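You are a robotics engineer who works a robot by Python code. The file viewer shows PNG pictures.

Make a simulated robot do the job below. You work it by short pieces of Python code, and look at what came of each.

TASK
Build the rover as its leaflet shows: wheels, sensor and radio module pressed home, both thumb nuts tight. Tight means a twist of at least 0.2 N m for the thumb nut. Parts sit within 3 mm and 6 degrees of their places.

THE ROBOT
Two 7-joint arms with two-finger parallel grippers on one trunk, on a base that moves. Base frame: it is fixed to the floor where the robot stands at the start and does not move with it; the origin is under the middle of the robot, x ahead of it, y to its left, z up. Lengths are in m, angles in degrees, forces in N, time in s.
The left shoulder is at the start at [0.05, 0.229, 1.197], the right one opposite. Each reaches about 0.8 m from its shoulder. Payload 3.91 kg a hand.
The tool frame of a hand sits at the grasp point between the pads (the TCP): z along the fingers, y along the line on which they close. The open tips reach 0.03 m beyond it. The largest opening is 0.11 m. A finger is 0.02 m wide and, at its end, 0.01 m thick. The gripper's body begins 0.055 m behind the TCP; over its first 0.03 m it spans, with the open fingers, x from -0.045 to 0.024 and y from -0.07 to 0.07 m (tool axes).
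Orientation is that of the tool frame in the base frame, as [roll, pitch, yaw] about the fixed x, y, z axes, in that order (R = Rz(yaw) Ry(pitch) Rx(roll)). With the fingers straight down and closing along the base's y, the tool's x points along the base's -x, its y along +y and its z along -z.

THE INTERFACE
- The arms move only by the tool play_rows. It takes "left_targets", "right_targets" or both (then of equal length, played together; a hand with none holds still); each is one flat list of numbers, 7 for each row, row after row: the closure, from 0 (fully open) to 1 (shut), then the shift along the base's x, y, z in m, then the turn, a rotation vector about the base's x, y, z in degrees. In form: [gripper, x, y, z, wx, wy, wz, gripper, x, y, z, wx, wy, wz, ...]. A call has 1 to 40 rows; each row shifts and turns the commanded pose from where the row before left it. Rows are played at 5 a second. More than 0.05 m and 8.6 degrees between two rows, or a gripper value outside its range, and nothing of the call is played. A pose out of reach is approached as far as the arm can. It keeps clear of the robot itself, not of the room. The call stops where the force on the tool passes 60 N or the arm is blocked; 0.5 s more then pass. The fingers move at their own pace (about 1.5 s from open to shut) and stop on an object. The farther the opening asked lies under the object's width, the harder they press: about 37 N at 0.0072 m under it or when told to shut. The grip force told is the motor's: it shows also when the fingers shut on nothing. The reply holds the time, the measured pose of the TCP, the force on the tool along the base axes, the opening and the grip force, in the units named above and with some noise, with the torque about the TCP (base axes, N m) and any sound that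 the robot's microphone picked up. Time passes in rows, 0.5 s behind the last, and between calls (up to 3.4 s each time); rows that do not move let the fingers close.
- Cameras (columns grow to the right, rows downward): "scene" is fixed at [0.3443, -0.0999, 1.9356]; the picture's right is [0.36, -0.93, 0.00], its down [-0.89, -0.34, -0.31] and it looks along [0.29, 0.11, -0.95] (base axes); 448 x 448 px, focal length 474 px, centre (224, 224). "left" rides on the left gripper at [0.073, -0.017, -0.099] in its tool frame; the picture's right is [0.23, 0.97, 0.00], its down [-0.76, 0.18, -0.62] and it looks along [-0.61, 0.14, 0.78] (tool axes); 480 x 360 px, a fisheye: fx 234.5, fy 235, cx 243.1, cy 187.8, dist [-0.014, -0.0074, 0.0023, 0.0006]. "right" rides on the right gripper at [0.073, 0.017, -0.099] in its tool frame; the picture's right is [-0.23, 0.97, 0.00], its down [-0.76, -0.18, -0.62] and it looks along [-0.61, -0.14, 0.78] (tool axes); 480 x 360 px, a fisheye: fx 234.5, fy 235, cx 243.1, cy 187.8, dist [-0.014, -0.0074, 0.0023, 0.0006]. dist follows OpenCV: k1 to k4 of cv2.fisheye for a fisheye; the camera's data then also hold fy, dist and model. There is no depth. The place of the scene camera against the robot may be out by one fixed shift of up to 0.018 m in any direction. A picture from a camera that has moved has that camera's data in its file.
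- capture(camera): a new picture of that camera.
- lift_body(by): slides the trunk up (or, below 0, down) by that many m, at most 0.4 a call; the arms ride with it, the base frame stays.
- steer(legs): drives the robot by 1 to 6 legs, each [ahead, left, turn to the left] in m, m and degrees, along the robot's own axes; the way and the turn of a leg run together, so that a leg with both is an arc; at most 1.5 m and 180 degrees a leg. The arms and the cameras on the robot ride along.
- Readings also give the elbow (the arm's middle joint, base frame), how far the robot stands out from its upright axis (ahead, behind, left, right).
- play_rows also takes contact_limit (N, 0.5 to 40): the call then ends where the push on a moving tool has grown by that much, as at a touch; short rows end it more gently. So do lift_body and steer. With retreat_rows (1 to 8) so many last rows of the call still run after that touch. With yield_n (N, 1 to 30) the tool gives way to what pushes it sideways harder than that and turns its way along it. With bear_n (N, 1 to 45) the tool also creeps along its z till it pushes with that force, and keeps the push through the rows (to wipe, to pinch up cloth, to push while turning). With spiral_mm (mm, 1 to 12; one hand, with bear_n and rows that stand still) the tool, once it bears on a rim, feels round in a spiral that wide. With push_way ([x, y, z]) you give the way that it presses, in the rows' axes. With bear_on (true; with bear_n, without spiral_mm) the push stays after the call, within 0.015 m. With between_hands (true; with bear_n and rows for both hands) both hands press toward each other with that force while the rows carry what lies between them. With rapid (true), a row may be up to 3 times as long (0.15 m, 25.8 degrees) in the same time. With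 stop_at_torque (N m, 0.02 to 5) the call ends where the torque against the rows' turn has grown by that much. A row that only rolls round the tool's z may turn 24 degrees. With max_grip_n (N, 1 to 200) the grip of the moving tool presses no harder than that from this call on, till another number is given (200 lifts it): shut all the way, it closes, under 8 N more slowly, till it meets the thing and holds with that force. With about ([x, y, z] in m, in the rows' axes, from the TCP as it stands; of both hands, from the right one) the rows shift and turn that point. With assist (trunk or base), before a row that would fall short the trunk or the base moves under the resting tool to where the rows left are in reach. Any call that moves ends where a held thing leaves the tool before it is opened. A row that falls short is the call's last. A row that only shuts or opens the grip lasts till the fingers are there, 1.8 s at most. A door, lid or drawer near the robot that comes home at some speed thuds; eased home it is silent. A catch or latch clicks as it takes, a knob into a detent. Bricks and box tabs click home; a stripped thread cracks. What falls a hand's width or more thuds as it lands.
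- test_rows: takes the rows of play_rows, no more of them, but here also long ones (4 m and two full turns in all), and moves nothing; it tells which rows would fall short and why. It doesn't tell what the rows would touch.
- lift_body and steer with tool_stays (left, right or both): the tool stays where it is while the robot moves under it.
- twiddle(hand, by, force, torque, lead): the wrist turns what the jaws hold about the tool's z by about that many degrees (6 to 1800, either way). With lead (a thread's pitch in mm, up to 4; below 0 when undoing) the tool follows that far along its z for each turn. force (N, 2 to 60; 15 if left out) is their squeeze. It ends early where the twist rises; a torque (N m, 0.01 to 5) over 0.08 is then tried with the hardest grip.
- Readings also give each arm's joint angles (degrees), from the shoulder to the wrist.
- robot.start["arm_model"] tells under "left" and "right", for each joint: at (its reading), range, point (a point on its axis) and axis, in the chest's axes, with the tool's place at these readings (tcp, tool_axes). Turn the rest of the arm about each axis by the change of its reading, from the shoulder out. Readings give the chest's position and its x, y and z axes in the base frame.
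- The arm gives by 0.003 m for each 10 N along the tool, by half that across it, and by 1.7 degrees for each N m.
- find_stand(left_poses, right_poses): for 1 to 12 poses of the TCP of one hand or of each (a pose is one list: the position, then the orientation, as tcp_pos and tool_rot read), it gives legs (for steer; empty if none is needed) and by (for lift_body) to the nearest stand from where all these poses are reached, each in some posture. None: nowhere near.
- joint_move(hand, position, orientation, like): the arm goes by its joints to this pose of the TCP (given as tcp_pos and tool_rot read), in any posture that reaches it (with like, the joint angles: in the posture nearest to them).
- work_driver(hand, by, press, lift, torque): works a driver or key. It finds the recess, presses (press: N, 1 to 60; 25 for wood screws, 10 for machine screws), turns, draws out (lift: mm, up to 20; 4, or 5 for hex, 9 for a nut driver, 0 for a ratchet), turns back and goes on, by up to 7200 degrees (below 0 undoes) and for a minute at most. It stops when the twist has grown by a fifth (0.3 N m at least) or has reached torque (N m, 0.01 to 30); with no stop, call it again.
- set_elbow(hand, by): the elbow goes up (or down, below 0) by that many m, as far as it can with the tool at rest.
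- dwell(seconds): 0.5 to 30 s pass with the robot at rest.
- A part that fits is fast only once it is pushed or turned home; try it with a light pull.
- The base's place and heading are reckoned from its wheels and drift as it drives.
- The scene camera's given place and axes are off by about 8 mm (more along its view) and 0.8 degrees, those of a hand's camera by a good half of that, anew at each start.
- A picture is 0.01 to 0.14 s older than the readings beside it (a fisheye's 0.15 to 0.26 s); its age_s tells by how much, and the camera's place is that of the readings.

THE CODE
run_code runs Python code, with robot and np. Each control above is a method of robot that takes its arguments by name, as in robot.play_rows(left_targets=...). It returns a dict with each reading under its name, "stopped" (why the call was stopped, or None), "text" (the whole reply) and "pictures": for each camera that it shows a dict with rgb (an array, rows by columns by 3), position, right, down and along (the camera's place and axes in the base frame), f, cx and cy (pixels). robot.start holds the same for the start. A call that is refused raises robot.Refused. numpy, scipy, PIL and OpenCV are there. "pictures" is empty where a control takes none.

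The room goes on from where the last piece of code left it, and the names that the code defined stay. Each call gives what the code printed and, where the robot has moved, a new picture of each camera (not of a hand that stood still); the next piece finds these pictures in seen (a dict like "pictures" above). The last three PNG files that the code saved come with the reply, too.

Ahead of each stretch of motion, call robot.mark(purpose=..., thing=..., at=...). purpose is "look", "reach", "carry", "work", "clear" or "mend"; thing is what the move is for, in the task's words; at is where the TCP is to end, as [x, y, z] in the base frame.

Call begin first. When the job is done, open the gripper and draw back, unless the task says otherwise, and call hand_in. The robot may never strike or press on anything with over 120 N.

Request:
begin()

```text
The code runs in /workdir/runs/start0.
time: 0.0
left_tcp_pos: [0.3236, 0.14, 1.1424]
left_tool_rot: [180.0, 0.0, 180.0]
left_wrist_force: [-0.3, -0.4, 0.1]
left_torque: [0.02, 0.03, 0.0]
left_opening: 0.11
left_grasp_force: 0.1
left_joint angles: [110.7, 44.2, -83.8, 124.7, 114.2, -98.0, 83.1]
left_elbow: [0.2706, 0.4302, 1.2833]
right_tcp_pos: [0.2535, -0.3975, 1.0836]
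right_tool_rot: [-179.9, 0.0, 180.0]
right_wrist_force: [-0.5, -0.4, 0.1]
right_torque: [-0.01, -0.02, -0.01]
right_opening: 0.11
right_grasp_force: 0.0
right_joint angles: [56.8, 109.7, -45.3, 134.0, -73.3, 91.8, -151.2]
right_elbow: [-0.0172, -0.5259, 1.2594]
trunk travel left (down, up): [-0.417, 0.086]
robot x, y, heading: [0.0013, 0.0002, 0.0]
stands out: [0.369, 0.295, 0.492, 0.594]
chest position: [0.0007, -0.0004, 1.1965]
chest axes: [[1.0, 0.0, 0.0], [0.0, 1.0, 0.0], [0.0, 0.0, 1.0]]
at 0 s; pictures: scene, right, left
```

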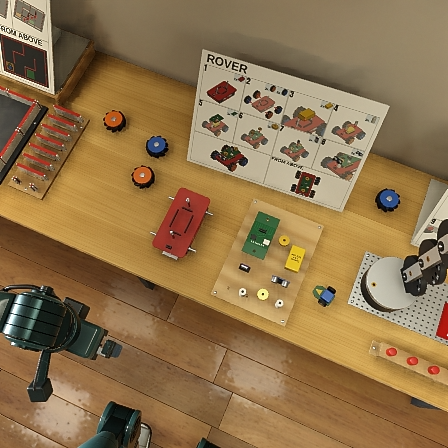

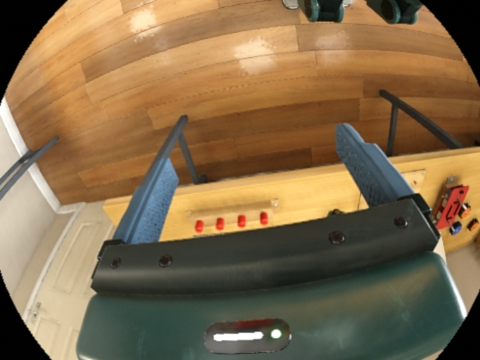

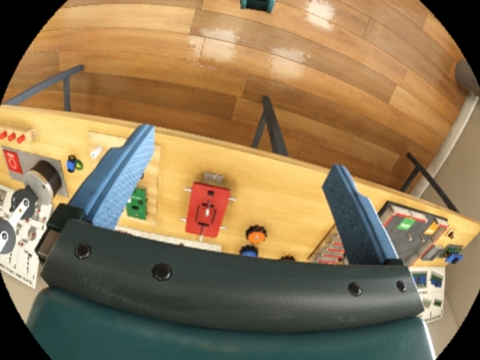

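```python
import cv2, json
from PIL import Image
print(robot.start.keys())
print(robot.start['arm_model'])
for k,p in robot.start['pictures'].items():
    print(k,{a:b for a,b in p.items() if a!='rgb'})
def crop(p,box,s,name):
    im=p['rgb'] if isinstance(p,dict) else p
    x0,y0,x1,y1=box
    c=cv2.resize(im[y0:y1,x0:x1],None,fx=s,fy=s,interpolation=cv2.INTER_CUBIC)
    Image.fromarray(c.clip(0,255).astype(np.uint8)).save(name)
S=robot.start['pictures']['scene']
crop(S,(180,40,400,220),5,'a.png')
crop(S,(90,90,350,340),4,'b.png')
```

```text
dict_keys(['stopped', 'text', 'time', 'left_tcp_pos', 'left_tool_rot', 'left_wrist_force', 'left_torque', 'left_opening', 'left_grasp_force', 'left_joint angles', 'left_elbow', 'right_tcp_pos', 'right_tool_rot', 'right_wrist_force', 'right_torque', 'right_opening', 'right_grasp_force', 'right_joint angles', 'right_elbow', 'trunk travel left (down, up)', 'robot x, y, heading', 'stands out', 'chest position', 'chest axes', 'pictures', 'arm_model'])
{'left': {'at': [110.73, 44.2, -83.84, 124.75, 114.22, -98.03, 83.09], 'range': [[-66.0, 170.0], [-23.0, 147.0], [-147.0, 147.0], [2.0, 144.0], [-164.0, 164.0], [-115.0, 115.0], [-172.0, 172.0]], 'point': [[0.05, 0.1646, 0.0], [0.05, 0.229, 0.0], [0.1124, 0.2938, 0.0236], [0.2701, 0.4309, 0.0856], [0.2995, 0.3398, 0.1071], [0.3238, 0.1393, 0.1355], [0.3238, 0.1393, 0.0805]], 'axis': [[0.0, -1.0, 0.0], [-0.354, 0.0, 0.9352], [-0.6705, -0.6972, -0.2538], [0.4219, -0.0769, -0.9034], [-0.1193, 0.983, -0.1394], [-0.9927, -0.1204, 0.0008], [0.0008, -0.0002, 1.0]], 'slides': [False, False, False, False, False, False, False], 'tcp': [0.3237, 0.1393, -0.0545], 'tool_axes': [[-1.0, -0.0001, 0.0008], [-0.0001, 1.0, 0.0002], [-0.0008, 0.0002, -1.0]]}, 'right': {'at': [56.83, 109.72, -45.32, 134.0, -73.31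, 91.82, -151.22], 'range': [[-66.0, 170.0], [-23.0, 147.0], [-147.0, 147.0], [2.0, 144.0], [-164.0, 164.0], [-115.0, 115.0], [-172.0, 172.0]], 'point': [[0.05, -0.1646, 0.0], [0.05, -0.229, 0.0], [0.0237, -0.3165, 0.0172], [-0.0187, -0.5256, 0.0617], [0.0745, -0.4963, 0.0705], [0.2532, -0.3981, 0.0769], [0.2532, -0.3981, 0.0219]], 'axis': [[0.0, -1.0, 0.0], [-0.5471, 0.0, -0.837], [-0.2825, -0.9413, 0.1846], [-0.165, 0.2373, 0.9573], [0.876, 0.4814, 0.0316], [-0.4816, 0.8764, -0.0002], [0.0, -0.0002, -1.0]], 'slides': [False, False, False, False, False, False, False], 'tcp': [0.2532, -0.3981, -0.1131], 'tool_axes': [[-1.0, -0.0001, 0.0], [-0.0001, 1.0, -0.0002], [0.0, -0.0002, -1.0]]}}
scene {'position': array([ 0.3443, -0.0999,  1.9356]), 'right': array([ 0.3623, -0.9321,  0.    ]), 'down': array([-0.8855, -0.3442, -0.3121]), 'along': array([ 0.2909,  0.1131, -0.95  ]), 'f': 474.1, 'cx': 224.0, 'cy': 224.0, 'age_s': 0.023}
right {'position': array([ 0.1808, -0.3809,  1.1834]), 'right': array([ 2.280e-01,  9.737e-01, -7.000e-04]), 'down': array([ 0.7606, -0.1777,  0.6244]), 'along': array([ 0.6079, -0.1429, -0.781 ]), 'f': 234.5, 'cx': 243.1, 'cy': 187.8, 'fy': 235.0, 'dist': array([-0.014 , -0.0074,  0.0023,  0.0006]), 'model': 'fisheye', 'age_s': 0.216}
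left {'position': array([0.2494, 0.1216, 1.2398]), 'right': array([-2.287e-01,  9.735e-01, -1.000e-04]), 'down': array([0.7609, 0.1788, 0.6237]), 'along': array([ 0.6072,  0.1425, -0.7816]), 'f': 234.5, 'cx': 243.1, 'cy': 187.8, 'fy': 235.0, 'dist': array([-0.014 , -0.0074,  0.0023,  0.0006]), 'model': 'fisheye', 'age_s': 0.234}
at 0 s; pictures: a.png, b.png
```

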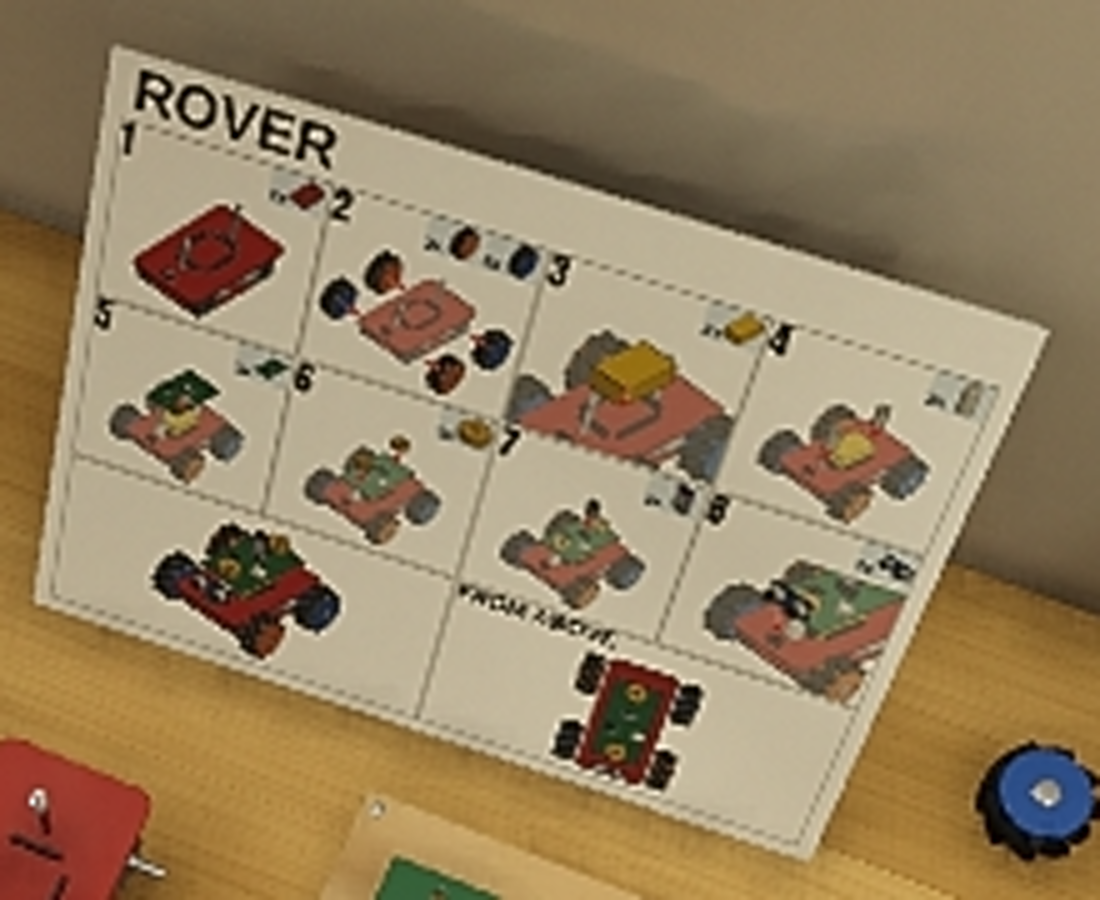

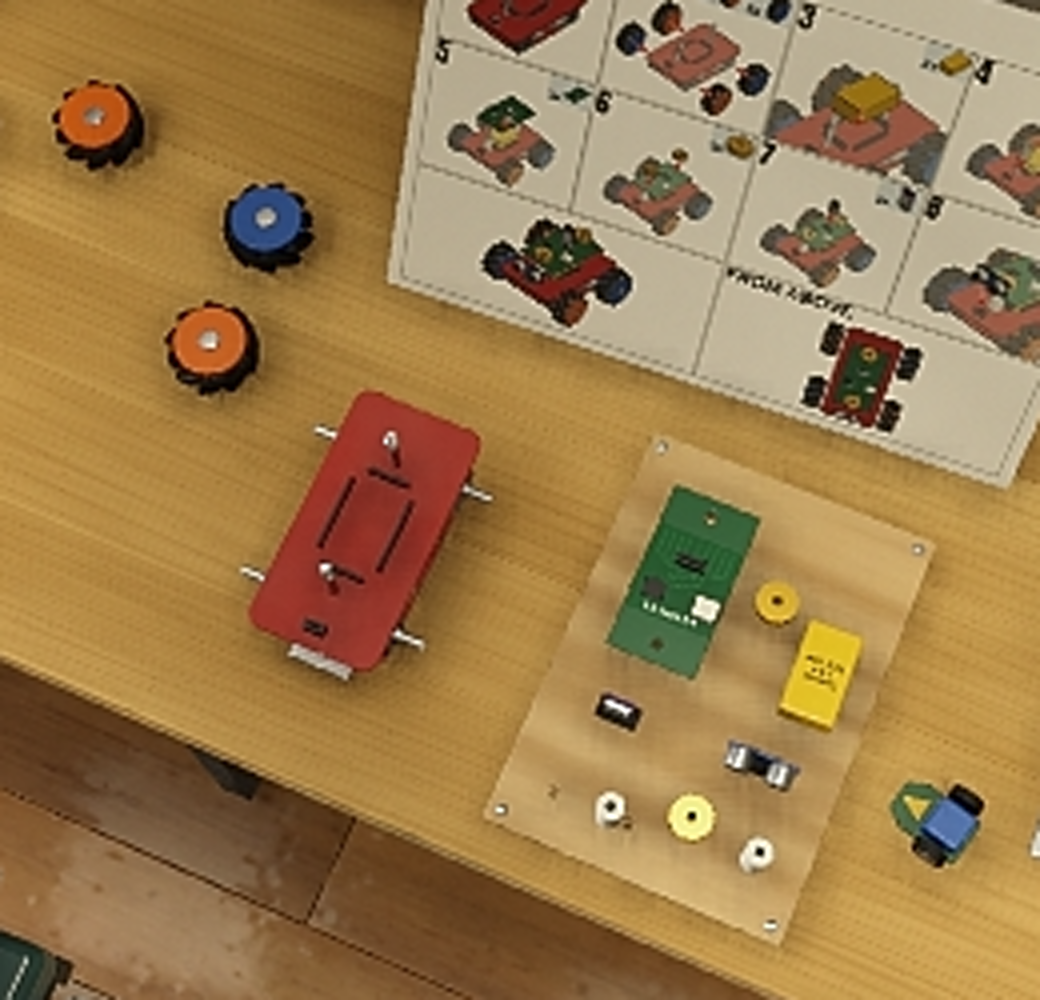

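```python
from scipy.spatial.transform import Rotation as Rot
def cap(cam,n=4):
    ps=[robot.capture(camera=cam)['pictures'][cam] for i in range(n)]
    p=dict(ps[-1]); p['rgb']=np.mean([q['rgb'].astype(np.float32) for q in ps],0)
    for k in ['position','right','down','along']: p[k]=np.mean([q[k] for q in ps],0)
    return p
def ray(p,uv):
    u,v=uv
    if p.get('model')=='fisheye':
        x=(u-p['cx'])/p['f'];y=(v-p['cy'])/p['fy'];td=np.hypot(x,y);t=td;k=p['dist']
        for i in range(20): t=td/(1+k[0]*t**2+k[1]*t**4+k[2]*t**6+k[3]*t**8)
        d=np.array([x/td*np.sin(t),y/td*np.sin(t),np.cos(t)]) if td>0 else np.array([0,0,1.])
    else:
        d=np.array([(u-p['cx'])/p['f'],(v-p['cy'])/p['f'],1.])
    w=d[0]*p['right']+d[1]*p['down']+d[2]*p['along']
    return np.array(p['position']),w/np.linalg.norm(w)
def proj(p,X):
    X=np.asarray(X,float); D=X-p['position']
    x,y,z=D@p['right'],D@p['down'],D@p['along']
    if p.get('model')=='fisheye':
        r=np.hypot(x,y)+1e-12;t=np.arctan2(r,z);k=p['dist']
        td=t*(1+k[0]*t**2+k[1]*t**4+k[2]*t**6+k[3]*t**8)
        return np.stack([p['cx']+p['f']*td*x/r,p['cy']+p['fy']*td*y/r],-1)
    return np.stack([p['cx']+p['f']*x/z,p['cy']+p['f']*y/z],-1)
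def onz(p,uv,z):
    o,d=ray(p,uv);return o+d*(z-o[2])/d[2]
def tri(obs):
    A=np.zeros((3,3));b=np.zeros(3)
    for p,uv in obs:
        o,d=ray(p,uv);M=np.eye(3)-np.outer(d,d);A+=M;b+=M@o
    X=np.linalg.solve(A,b)
    return X,[np.round(proj(p,X)-uv,1) for p,uv in obs]
def view(p,box,s,name,step=10,pts=None):
    im=p['rgb'] if isinstance(p,dict) else p
    x0,y0,x1,y1=box
    c=cv2.resize(im[y0:y1,x0:x1].astype(np.float32),None,fx=s,fy=s,interpolation=cv2.INTER_CUBIC).clip(0,255).astype(np.uint8)
    c=np.ascontiguousarray(c)
    for u in range((x0+step-1)//step*step,x1,step):
        X=int((u-x0+.5)*s);cv2.line(c,(X,0),(X,8),(255,255,255),1);cv2.putText(c,str(u),(X-12,20),0,.4,(0,255,255),1)
    for v in range((y0+step-1)//step*step,y1,step):
        Y=int((v-y0+.5)*s);cv2.line(c,(0,Y),(8,Y),(255,255,255),1);cv2.putText(c,str(v),(10,Y+4),0,.4,(0,255,255),1)
    if pts is not None:
        for u,v in np.reshape(pts,(-1,2)):
            cv2.circle(c,(int(round((u-x0+.5)*s-.5)),int(round((v-y0+.5)*s-.5))),1,(0,255,0),-1)
    Image.fromarray(c).save(name)
np.set_printoptions(precision=4,suppress=True,linewidth=160)
r=robot.capture(camera='scene');print(r['text'])
S0=cap('scene',10);L0=cap('left',6);R0=cap('right',6)
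view(S0,(180,40,400,220),6,'a.png')
view(L0,(60,120,320,280),5,'b.png')
view(S0,(140,180,340,330),6,'c.png')
```

```text
taken
at 0 s; pictures: a.png, b.png, c.png
```

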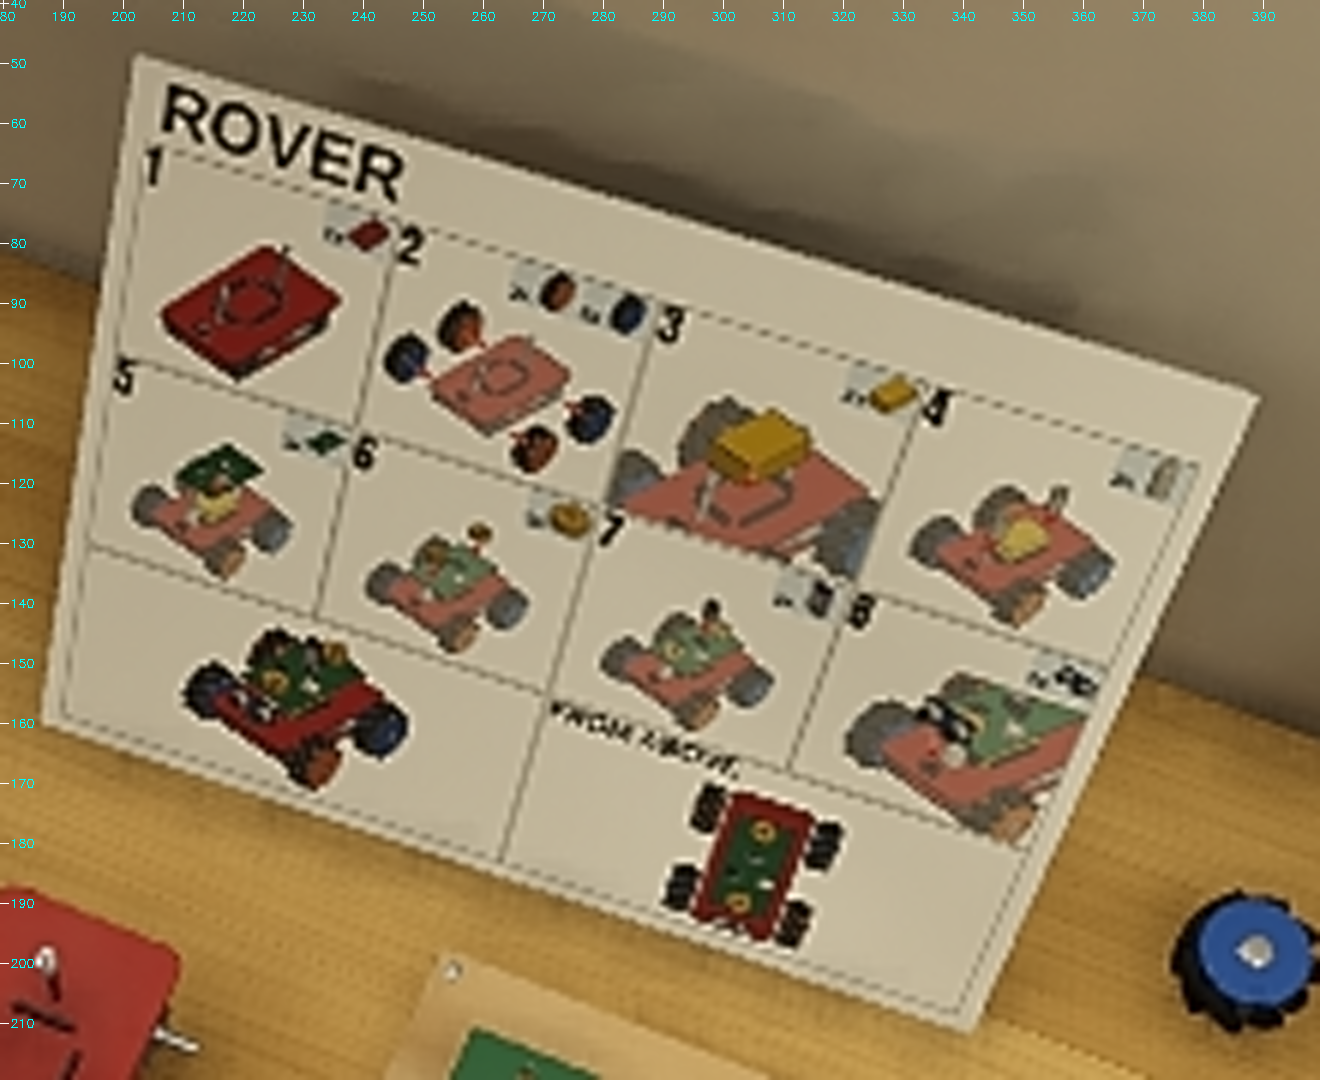

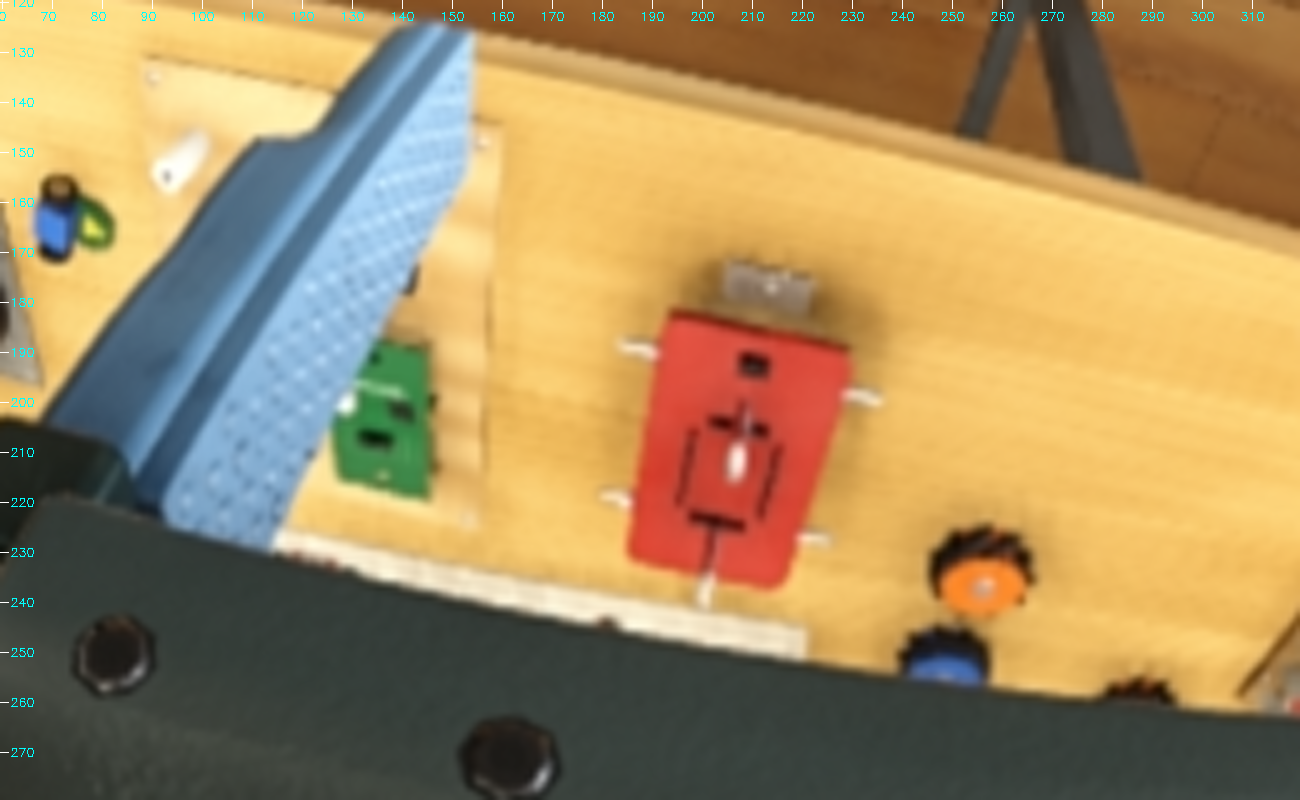

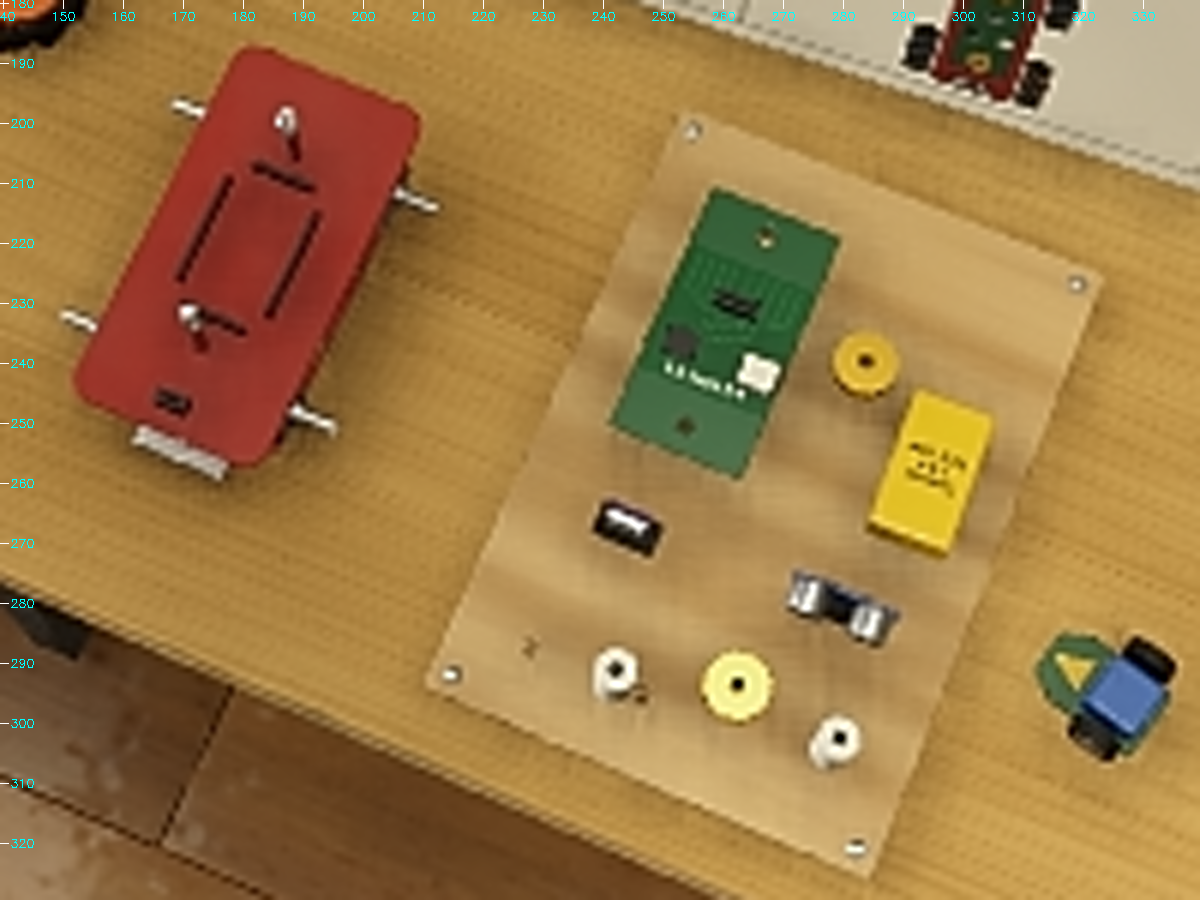

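```python
F={'axle near left tip':((150,231.8),(235.8,199.6)),'axle near right tip':((195.5,251),(183.3,188.6)),
'axle far left tip':((168.3,196.5),(225.3,227.8)),'axle far right tip':((212.5,214),(179.7,218.3)),
'socket':((168.3,246.3),(210.3,192.3)),'trayscrew NR':((282,320.8),(90.2,135)),'trayscrew NL':((214.7,291.8),(156,147.8)),'trayscrew FL':((254.8,201.2),(153.3,223)),
'spacer R top':((279.4,302.3),(93,154.6)),'board sock':((262,230),(134.7,207)),'wheel1':((142.4,174.6),(256.6,237)),'near stud top':((170.8,231.6),(206.8,214)),'leaflet bl':((186.5,160),(220.5,245.5))}
for k,(a,b) in F.items(): print(k,*tri([(S0,a),(L0,b)]))
view(S0,(95,100,185,200),10,'a.png')
view(R0,(280,130,480,270),6,'b.png')
```

```text
axle near left tip [0.5953 0.1875 0.843 ] [array([0.6, 0.4]), array([0.7, 0.4])]
axle near right tip [0.59   0.067  0.8447] [array([0.5, 0.6]), array([0.6, 0.5])]
axle far left tip [0.695  0.1819 0.8434] [array([0.8, 0.5]), array([0.8, 0.4])]
axle far right tip [0.6921 0.0636 0.8414] [array([0.7, 0.7]), array([0.8, 0.6])]
socket [0.5741 0.1281 0.8592] [array([0.7, 0.6]), array([0.9, 0.6])]
trayscrew NR [ 0.5133 -0.1804  0.8116] [array([0.3, 1.2]), array([0.6, 1. ])]
trayscrew NL [ 0.5207 -0.0087  0.8091] [array([0.5, 0.9]), array([0.7, 0.8])]
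trayscrew FL [ 0.774  -0.0192  0.8061] [array([0.8, 0.9]), array([0.8, 0.7])]
spacer R top [ 0.5467 -0.1593  0.8398] [array([0.4, 1.2]), array([0.7, 1. ])]
board sock [ 0.701  -0.0633  0.8268] [array([0.9, 1.2]), array([1. , 0.9])]
wheel1 [0.7325 0.274  0.8252] [array([0.2, 0.1]), array([0.2, 0.1])]
near stud top [0.5999 0.1284 0.899 ] [array([0.7, 0.6]), array([0.8, 0.5])]
leaflet bl [0.8176 0.1871 0.8086] [array([0.8, 0.5]), array([0.7, 0.4])]
at 0 s; pictures: a.png, b.png
```

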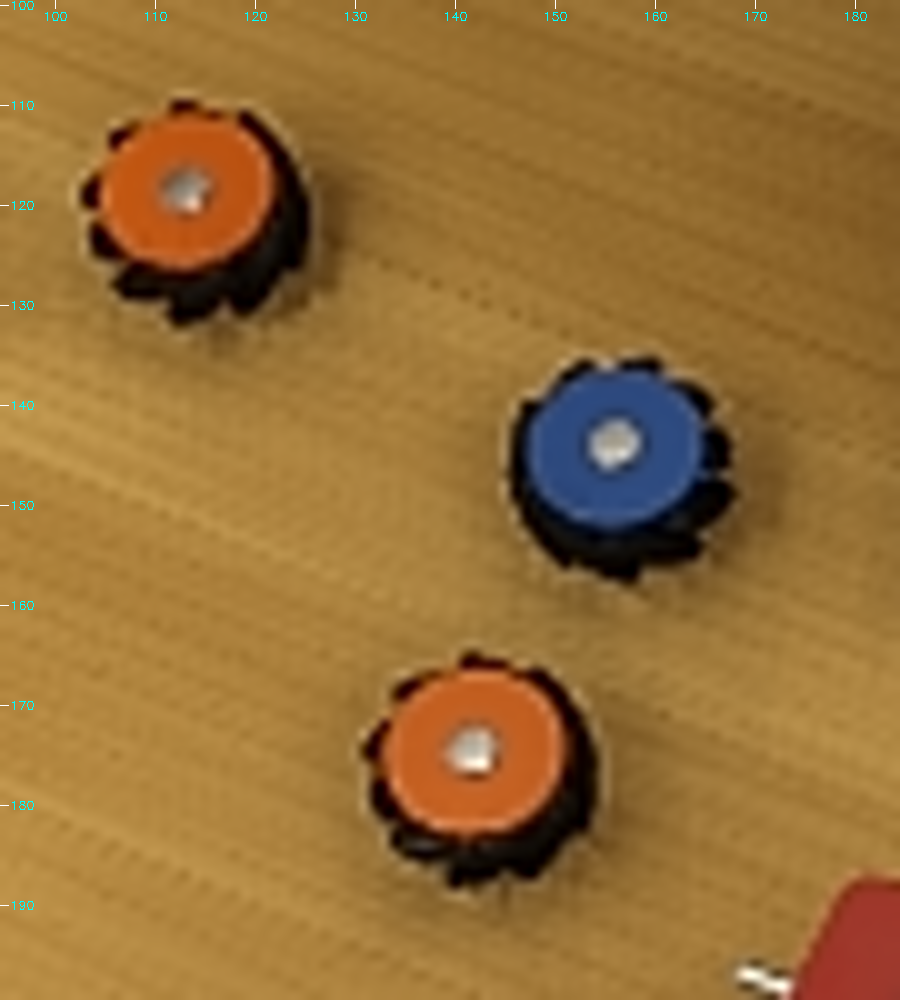

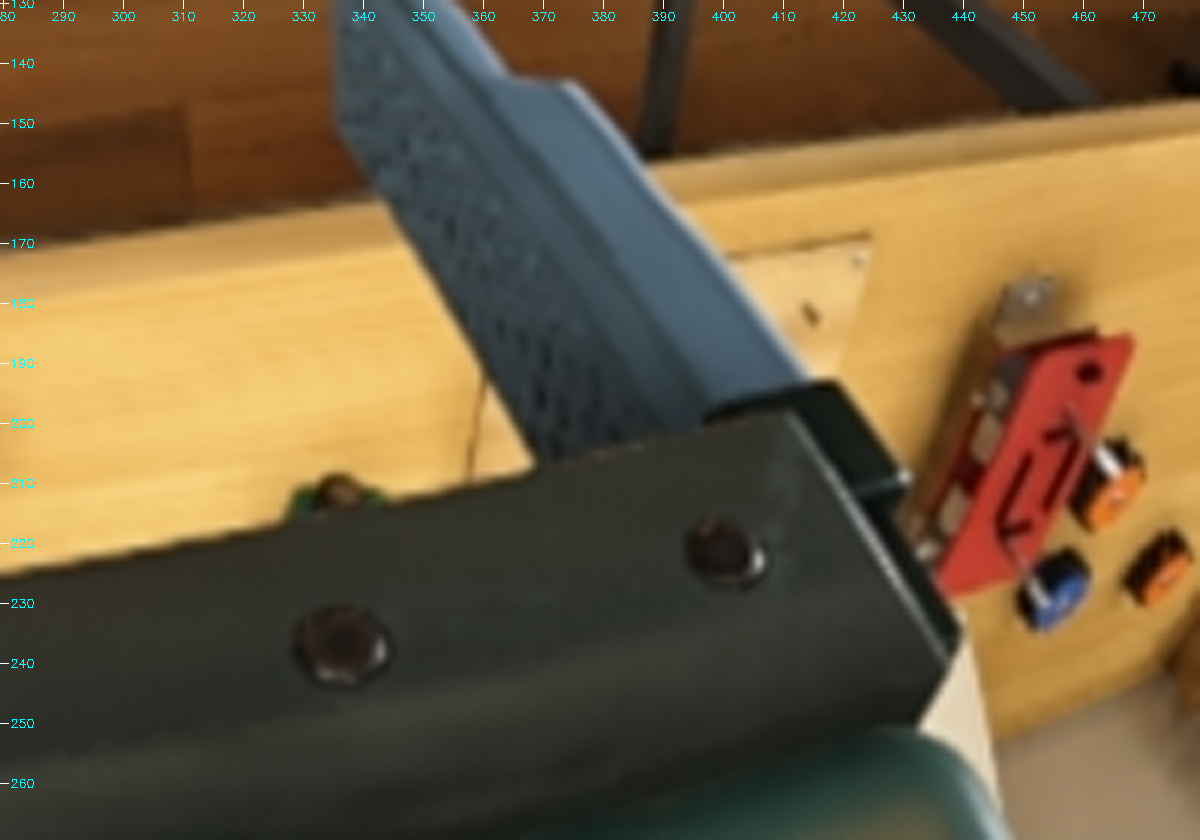

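```python
def ortho(p,z,xr,yr,res,name=None,grid=0.05):
    xs=np.arange(xr[1],xr[0],-res);ys=np.arange(yr[1],yr[0],-res)
    X,Y=np.meshgrid(xs,ys,indexing='ij')
    uv=proj(p,np.stack([X,Y,np.full_like(X,z)],-1)).astype(np.float32)
    c=cv2.remap(p['rgb'].astype(np.float32),uv[...,0],uv[...,1],cv2.INTER_CUBIC).clip(0,255).astype(np.uint8)
    if grid:
        for x in np.arange(np.ceil(xr[0]/grid)*grid,xr[1],grid):
            r=int(round((xr[1]-x)/res));cv2.line(c,(0,r),(10,r),(0,255,255),1);cv2.putText(c,'%.3f'%x,(12,r+4),0,.4,(0,255,255),1)
            for y in np.arange(np.ceil(yr[0]/grid)*grid,yr[1],grid):
                q=int(round((yr[1]-y)/res));cv2.circle(c,(q,r),1,(0,255,255),-1)
        for y in np.arange(np.ceil(yr[0]/grid)*grid,yr[1],grid):
            q=int(round((yr[1]-y)/res));cv2.line(c,(q,0),(q,10),(0,255,255),1);cv2.putText(c,'%.3f'%y,(q-18,22),0,.4,(0,255,255),1)
    if name: Image.fromarray(c).save(name)
    return c
ortho(S0,0.805,(0.3,1.15),(-0.6,0.7),0.001,'a.png',0.1)
for n,uv in dict(o1=(142,174.5),b1=(156,143.8),o2=(113,118.3),b2=(388.7,197.7)).items(): print(n,onz(S0,uv,0.826))
bl=onz(S0,(186.5,160),0.805);br=onz(S0,(341.5,211.5),0.805);print(bl,br,np.linalg.norm(bl-br))
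for z in [1.0,1.03,1.06,1.08]:
    a=onz(S0,(202,48.5),z);b=onz(S0,(389.5,105.5),z);print(z,a,b,np.linalg.norm(a-b),np.linalg.norm(a-bl))
H=cv2.getPerspectiveTransform(np.float32([(202,48.5),(389.5,105.5),(341.5,211.5),(186.5,160)]),np.float32([(0,0),(1300,0),(1300,1050),(0,1050)]))
Image.fromarray(cv2.warpPerspective(S0['rgb'],H,(1300,1050),flags=cv2.INTER_CUBIC).clip(0,255).astype(np.uint8)).save('b.png')
ortho(S0,0.0,(-0.1,1.15),(-0.6,0.9),0.0015,'c.png',0.1)
```

```text
o1 [0.7322 0.2753 0.826 ]
b1 [0.8251 0.2773 0.826 ]
o2 [0.8528 0.4144 0.826 ]
b2 [ 0.8986 -0.3279  0.826 ]
[0.8197 0.1906 0.805 ] [ 0.8293 -0.2306  0.805 ] 0.42129129261752934
1.0 [1.0191 0.2183 1.    ] [ 1.0296 -0.2354  1.    ] 0.45373578791883773 0.280250734027447
1.03 [0.9975 0.2081 1.03  ] [ 1.0076 -0.231   1.03  ] 0.4391867566687681 0.2872639689492621
1.06 [0.9758 0.1979 1.06  ] [ 0.9856 -0.2267  1.06  ] 0.4246377254186985 0.29907402063769944
1.08 [0.9614 0.1911 1.08  ] [ 0.971  -0.2238  1.08  ] 0.4149383712519854 0.30935027976548835
at 0 s; pictures: a.png, b.png, c.png
```

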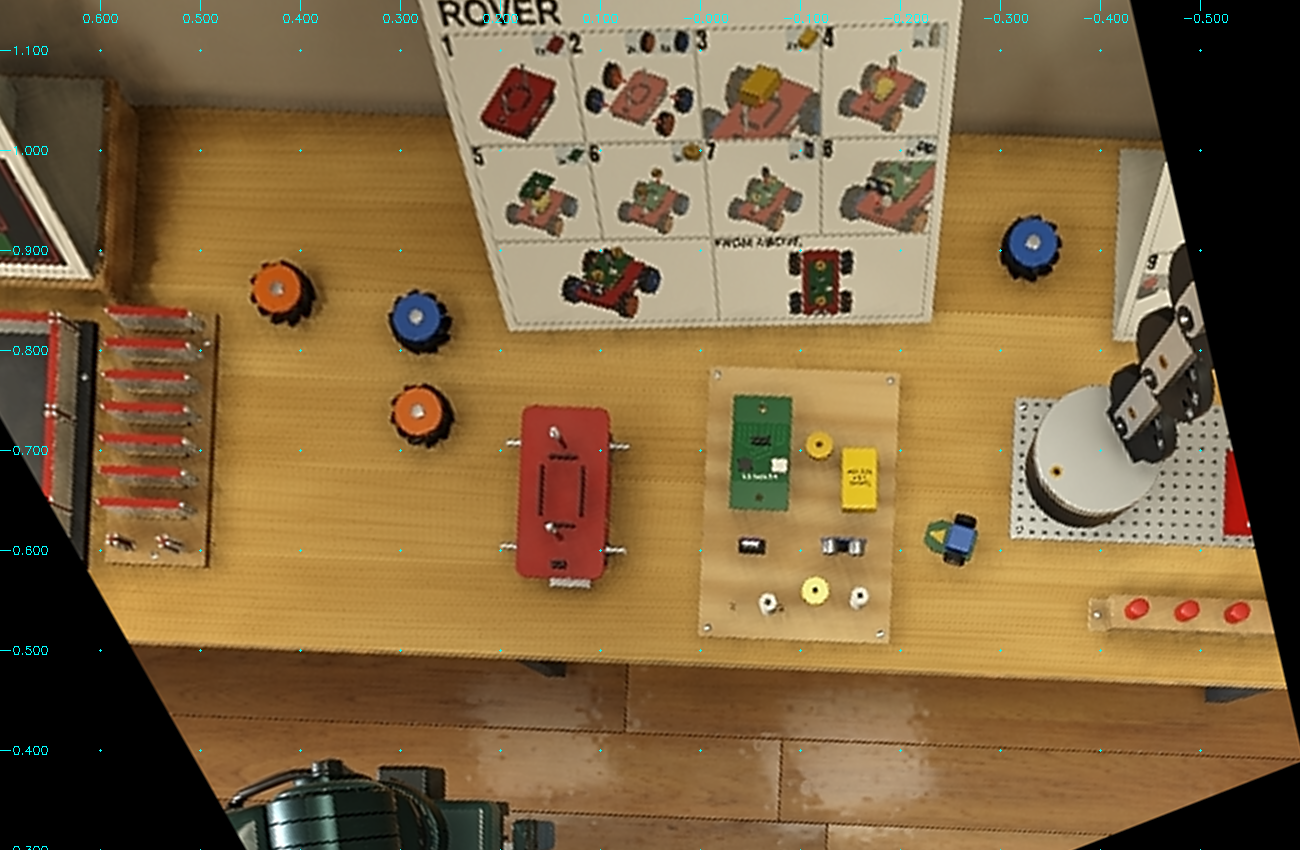

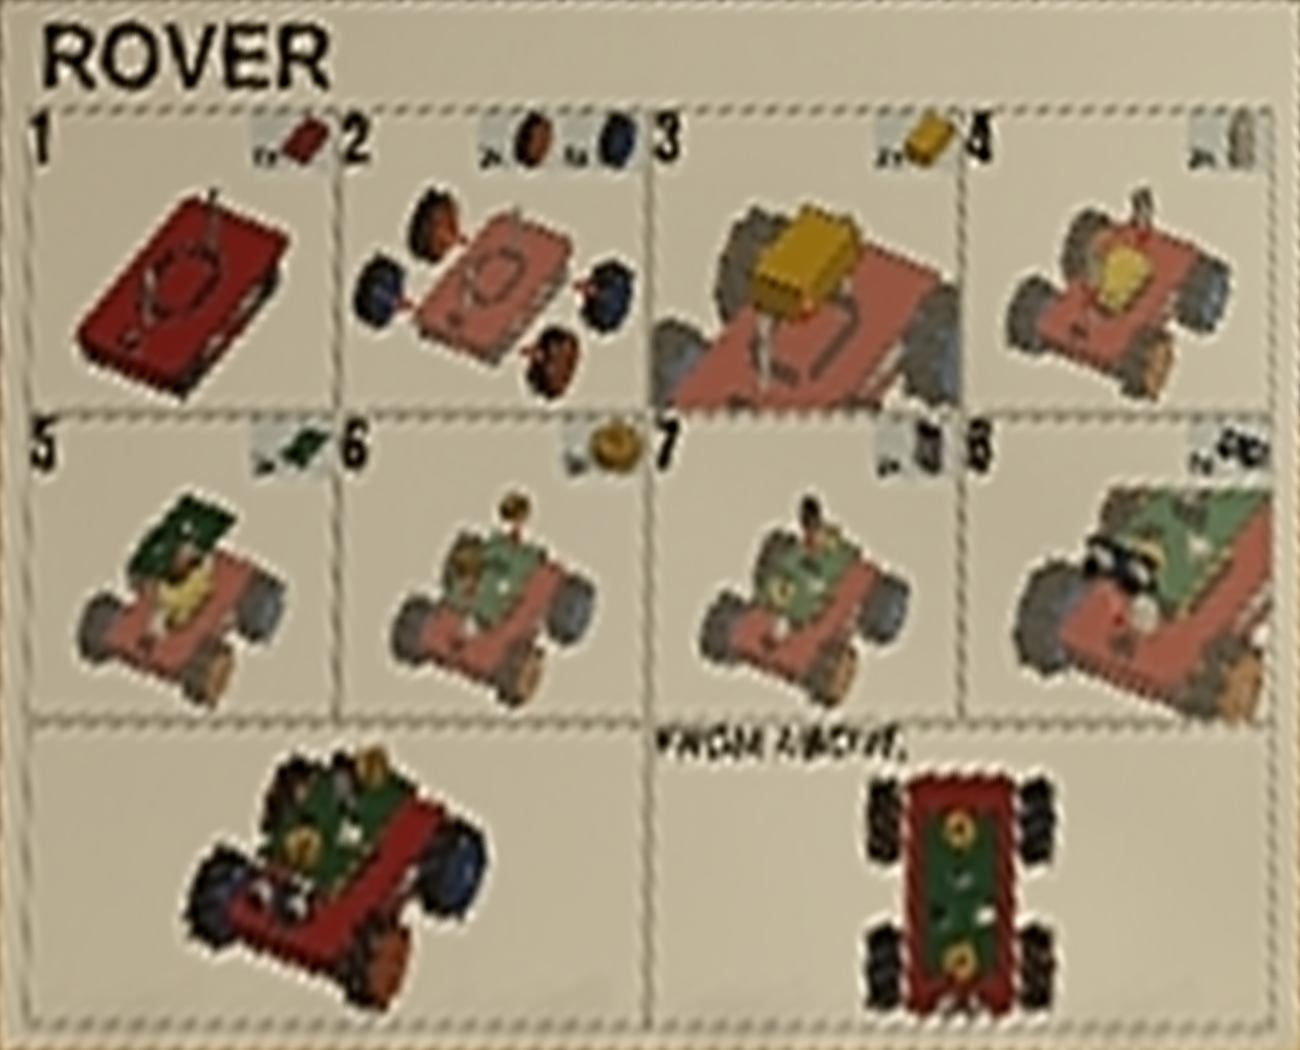

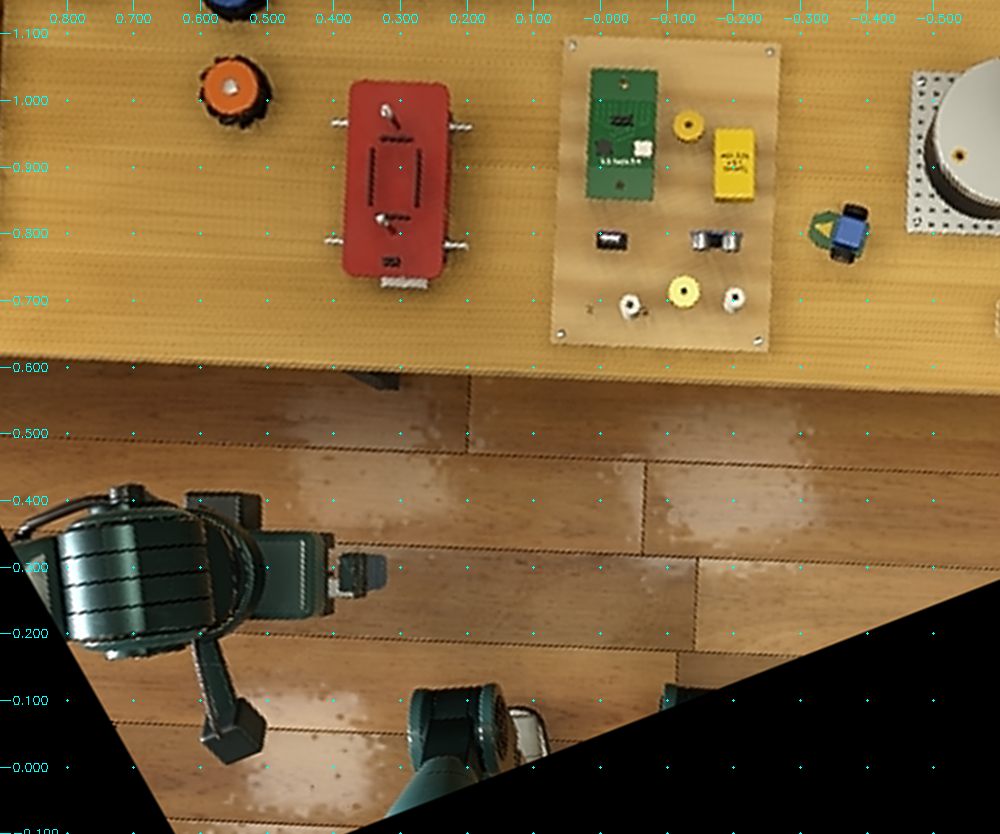

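```python
r=robot.capture(camera='left');print(r.keys())
for i in range(4):
    p=robot.capture(camera='left')['pictures']['left'];print(p['position'],p['along'],p['age_s'])
AM=robot.start['arm_model']
def Rz(a): return Rot.from_euler('z',a,degrees=True).as_matrix()
def Ry(a): return Rot.from_euler('y',a,degrees=True).as_matrix()
def Rx(a): return Rot.from_euler('x',a,degrees=True).as_matrix()
RD=np.diag([-1.,1,-1])
def Rpick(head,al): return Rz(head)@Ry(-al)@RD      # fingers lean toward heading, camera low/behind
def Rins(head,al): return Rz(head+180)@Ry(90-al)@RD   # fingers point along heading, al below level, camera on top
def eul(R): return Rot.from_matrix(R).as_euler('xyz',degrees=True)
def Rm(e): return Rot.from_euler('xyz',e,degrees=True).as_matrix()
print(Rpick(0,40),Rins(90,40))
def fk(h,q,chest):
    m=AM[h];R=np.eye(3);t=np.zeros(3);pts=[]
    for i in range(7):
        a=np.array(m['axis'][i]);a=a/np.linalg.norm(a);p=np.array(m['point'][i])
        pts.append(R@p+t+chest)
        Ri=Rot.from_rotvec(a*np.radians(q[i]-m['at'][i])).as_matrix()
        t=t+R@(p-Ri@p);R=R@Ri
    return R@np.array(m['tcp'])+t+chest,R@np.array(m['tool_axes']).T,np.array(pts)
from scipy.optimize import least_squares
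def ik(h,P,R,chest,q0,w=1e-4):
    rg=np.array(AM[h]['range'])
    def f(q):
        p,r,_=fk(h,q,chest)
        return np.r_[(p-P),0.2*Rot.from_matrix(r@R.T).as_rotvec(),w*(q-q0)*0.1]
    s=least_squares(f,np.clip(q0,rg[:,0]+3.1,rg[:,1]-3.1),bounds=(rg[:,0]+3,rg[:,1]-3))
    return s.x,np.linalg.norm(s.fun[:6])
def pose(P,R): return [float(x) for x in np.r_[P,eul(R)]]
al=42
def tcp_at(C,R,d=0.02): return np.array(C)-R[:,2]*d
Lp=[(tcp_at([.825,.277,.816],Rpick(0,al)),Rpick(0,al)),(tcp_at([.595,.19,.843],Rins(-92,al)),Rins(-92,al)),(tcp_at([.853,.414,.816],Rpick(10,al)),Rpick(10,al)),(tcp_at([.695,.19,.843],Rins(-92,al)),Rins(-92,al))]
Rp=[(tcp_at([.899,-.328,.816],Rpick(-10,al)),Rpick(-10,al)),(tcp_at([.69,.06,.843],Rins(88,al)),Rins(88,al)),(tcp_at([.732,.275,.816],Rpick(0,al)),Rpick(0,al)),(tcp_at([.59,.06,.843],Rins(88,al)),Rins(88,al)),
 (np.array([.66,-.16,.84]),RD),(np.array([.69,.125,.89]),RD),(np.array([.55,-.16,.85]),RD),(np.array([.574,.128,.89]),RD)]
print(robot.find_stand(left_poses=[pose(*a) for a in Lp],right_poses=[pose(*a) for a in Rp])['text'])
def track(h,seq,chest,q0,n=8):
    P,R,_=fk(h,q0,chest);q=np.array(q0,float)
    for P1,R1 in seq:
        rv=Rot.from_matrix(R1@R.T).as_rotvec()
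        for s in np.linspace(0,1,n+1)[1:]:
            q,e=ik(h,P+(P1-P)*s,Rot.from_rotvec(rv*s).as_matrix()@R,chest,q)
        P,R=P1,R1;print(h,P,np.round(q),round(e,4),'elbow',fk(h,q,chest)[2][3])
for ch in [np.array([.22,.08,1.1965])]:
    track('left',Lp,ch,robot.start['left_joint angles']);track('right',Rp,ch,robot.start['right_joint angles'])
view(L0,(0,110,100,300),6,'a.png');view(S0,(340,170,448,350),6,'b.png');view(S0,(0,270,140,410),7,'c.png')
```

```text
dict_keys(['stopped', 'text', 'taken', 'pictures'])
[0.2494 0.1216 1.2398] [ 0.6072  0.1425 -0.7816] 0.234
[0.2494 0.1216 1.2398] [ 0.6072  0.1425 -0.7816] 0.234
[0.2494 0.1216 1.2398] [ 0.6072  0.1425 -0.7816] 0.234
[0.2494 0.1216 1.2398] [ 0.6072  0.1425 -0.7816] 0.234
[[-0.766   0.      0.6428]
 [ 0.      1.      0.    ]
 [-0.6428  0.     -0.766 ]] [[ 0.      1.      0.    ]
 [ 0.6428 -0.      0.766 ]
 [ 0.766   0.     -0.6428]]
legs: [[0.3, 0.15, 0.0], [0.0, 0.0, 15.0]]
by: 0.0
left [0.8116 0.277  0.8309] [  72.   37. -106.   86.   28.  -47.   83.] 0.0 elbow [0.514  0.4816 1.1117]
left [0.5955 0.2049 0.8564] [ 53.  58. -85. 107. 109. -40. 113.] 0.0 elbow [0.4176 0.5603 1.0887]
left [0.8398 0.4117 0.8309] [  70.   46. -101.   76.   35.  -39.   75.] 0.0 elbow [0.484  0.5191 1.1151]
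left [0.6955 0.2049 0.8564] [ 56.  45. -78.  84. 116. -52. 104.] 0.0 elbow [0.4662 0.5137 1.0694]
right [ 0.8858 -0.3257  0.8309] [  52.   40.  -59.   54. -137.   38. -148.] 0.0 elbow [ 0.4716 -0.3339  1.0493]
right [0.6895 0.0451 0.8564] [  31.   23.  -40.   87. -104.   70.  -57.] 0.0 elbow [ 0.4335 -0.2592  0.9564]
right [0.7186 0.275  0.8309] [  58.  -20.  -95.   54. -161.   71.  -91.] 0.0133 elbow [ 0.5114 -0.0243  1.0459]
right [0.5895 0.0451 0.8564] [  17.   30.  -39.  110. -111.   67.  -47.] 0.0 elbow [ 0.3637 -0.2952  0.9389]
right [ 0.66 -0.16  0.84] [  44.   46.  -58.  100. -121.   90. -135.] 0.0 elbow [ 0.435  -0.3594  1.0383]
right [0.69  0.125 0.89 ] [  58.    0.  -66.   73. -128.  100. -118.] 0.0 elbow [ 0.538  -0.1315  1.0405]
right [ 0.55 -0.16  0.85] [  34.   59.  -59.  124. -122.   89. -122.] 0.0 elbow [ 0.3767 -0.4052  1.057 ]
right [0.574 0.128 0.89 ] [  49.    4.  -70.   99. -130.  108. -100.] 0.0 elbow [ 0.5095 -0.1543  0.9987]
at 0 s; pictures: scene, a.png, b.png, c.png
```

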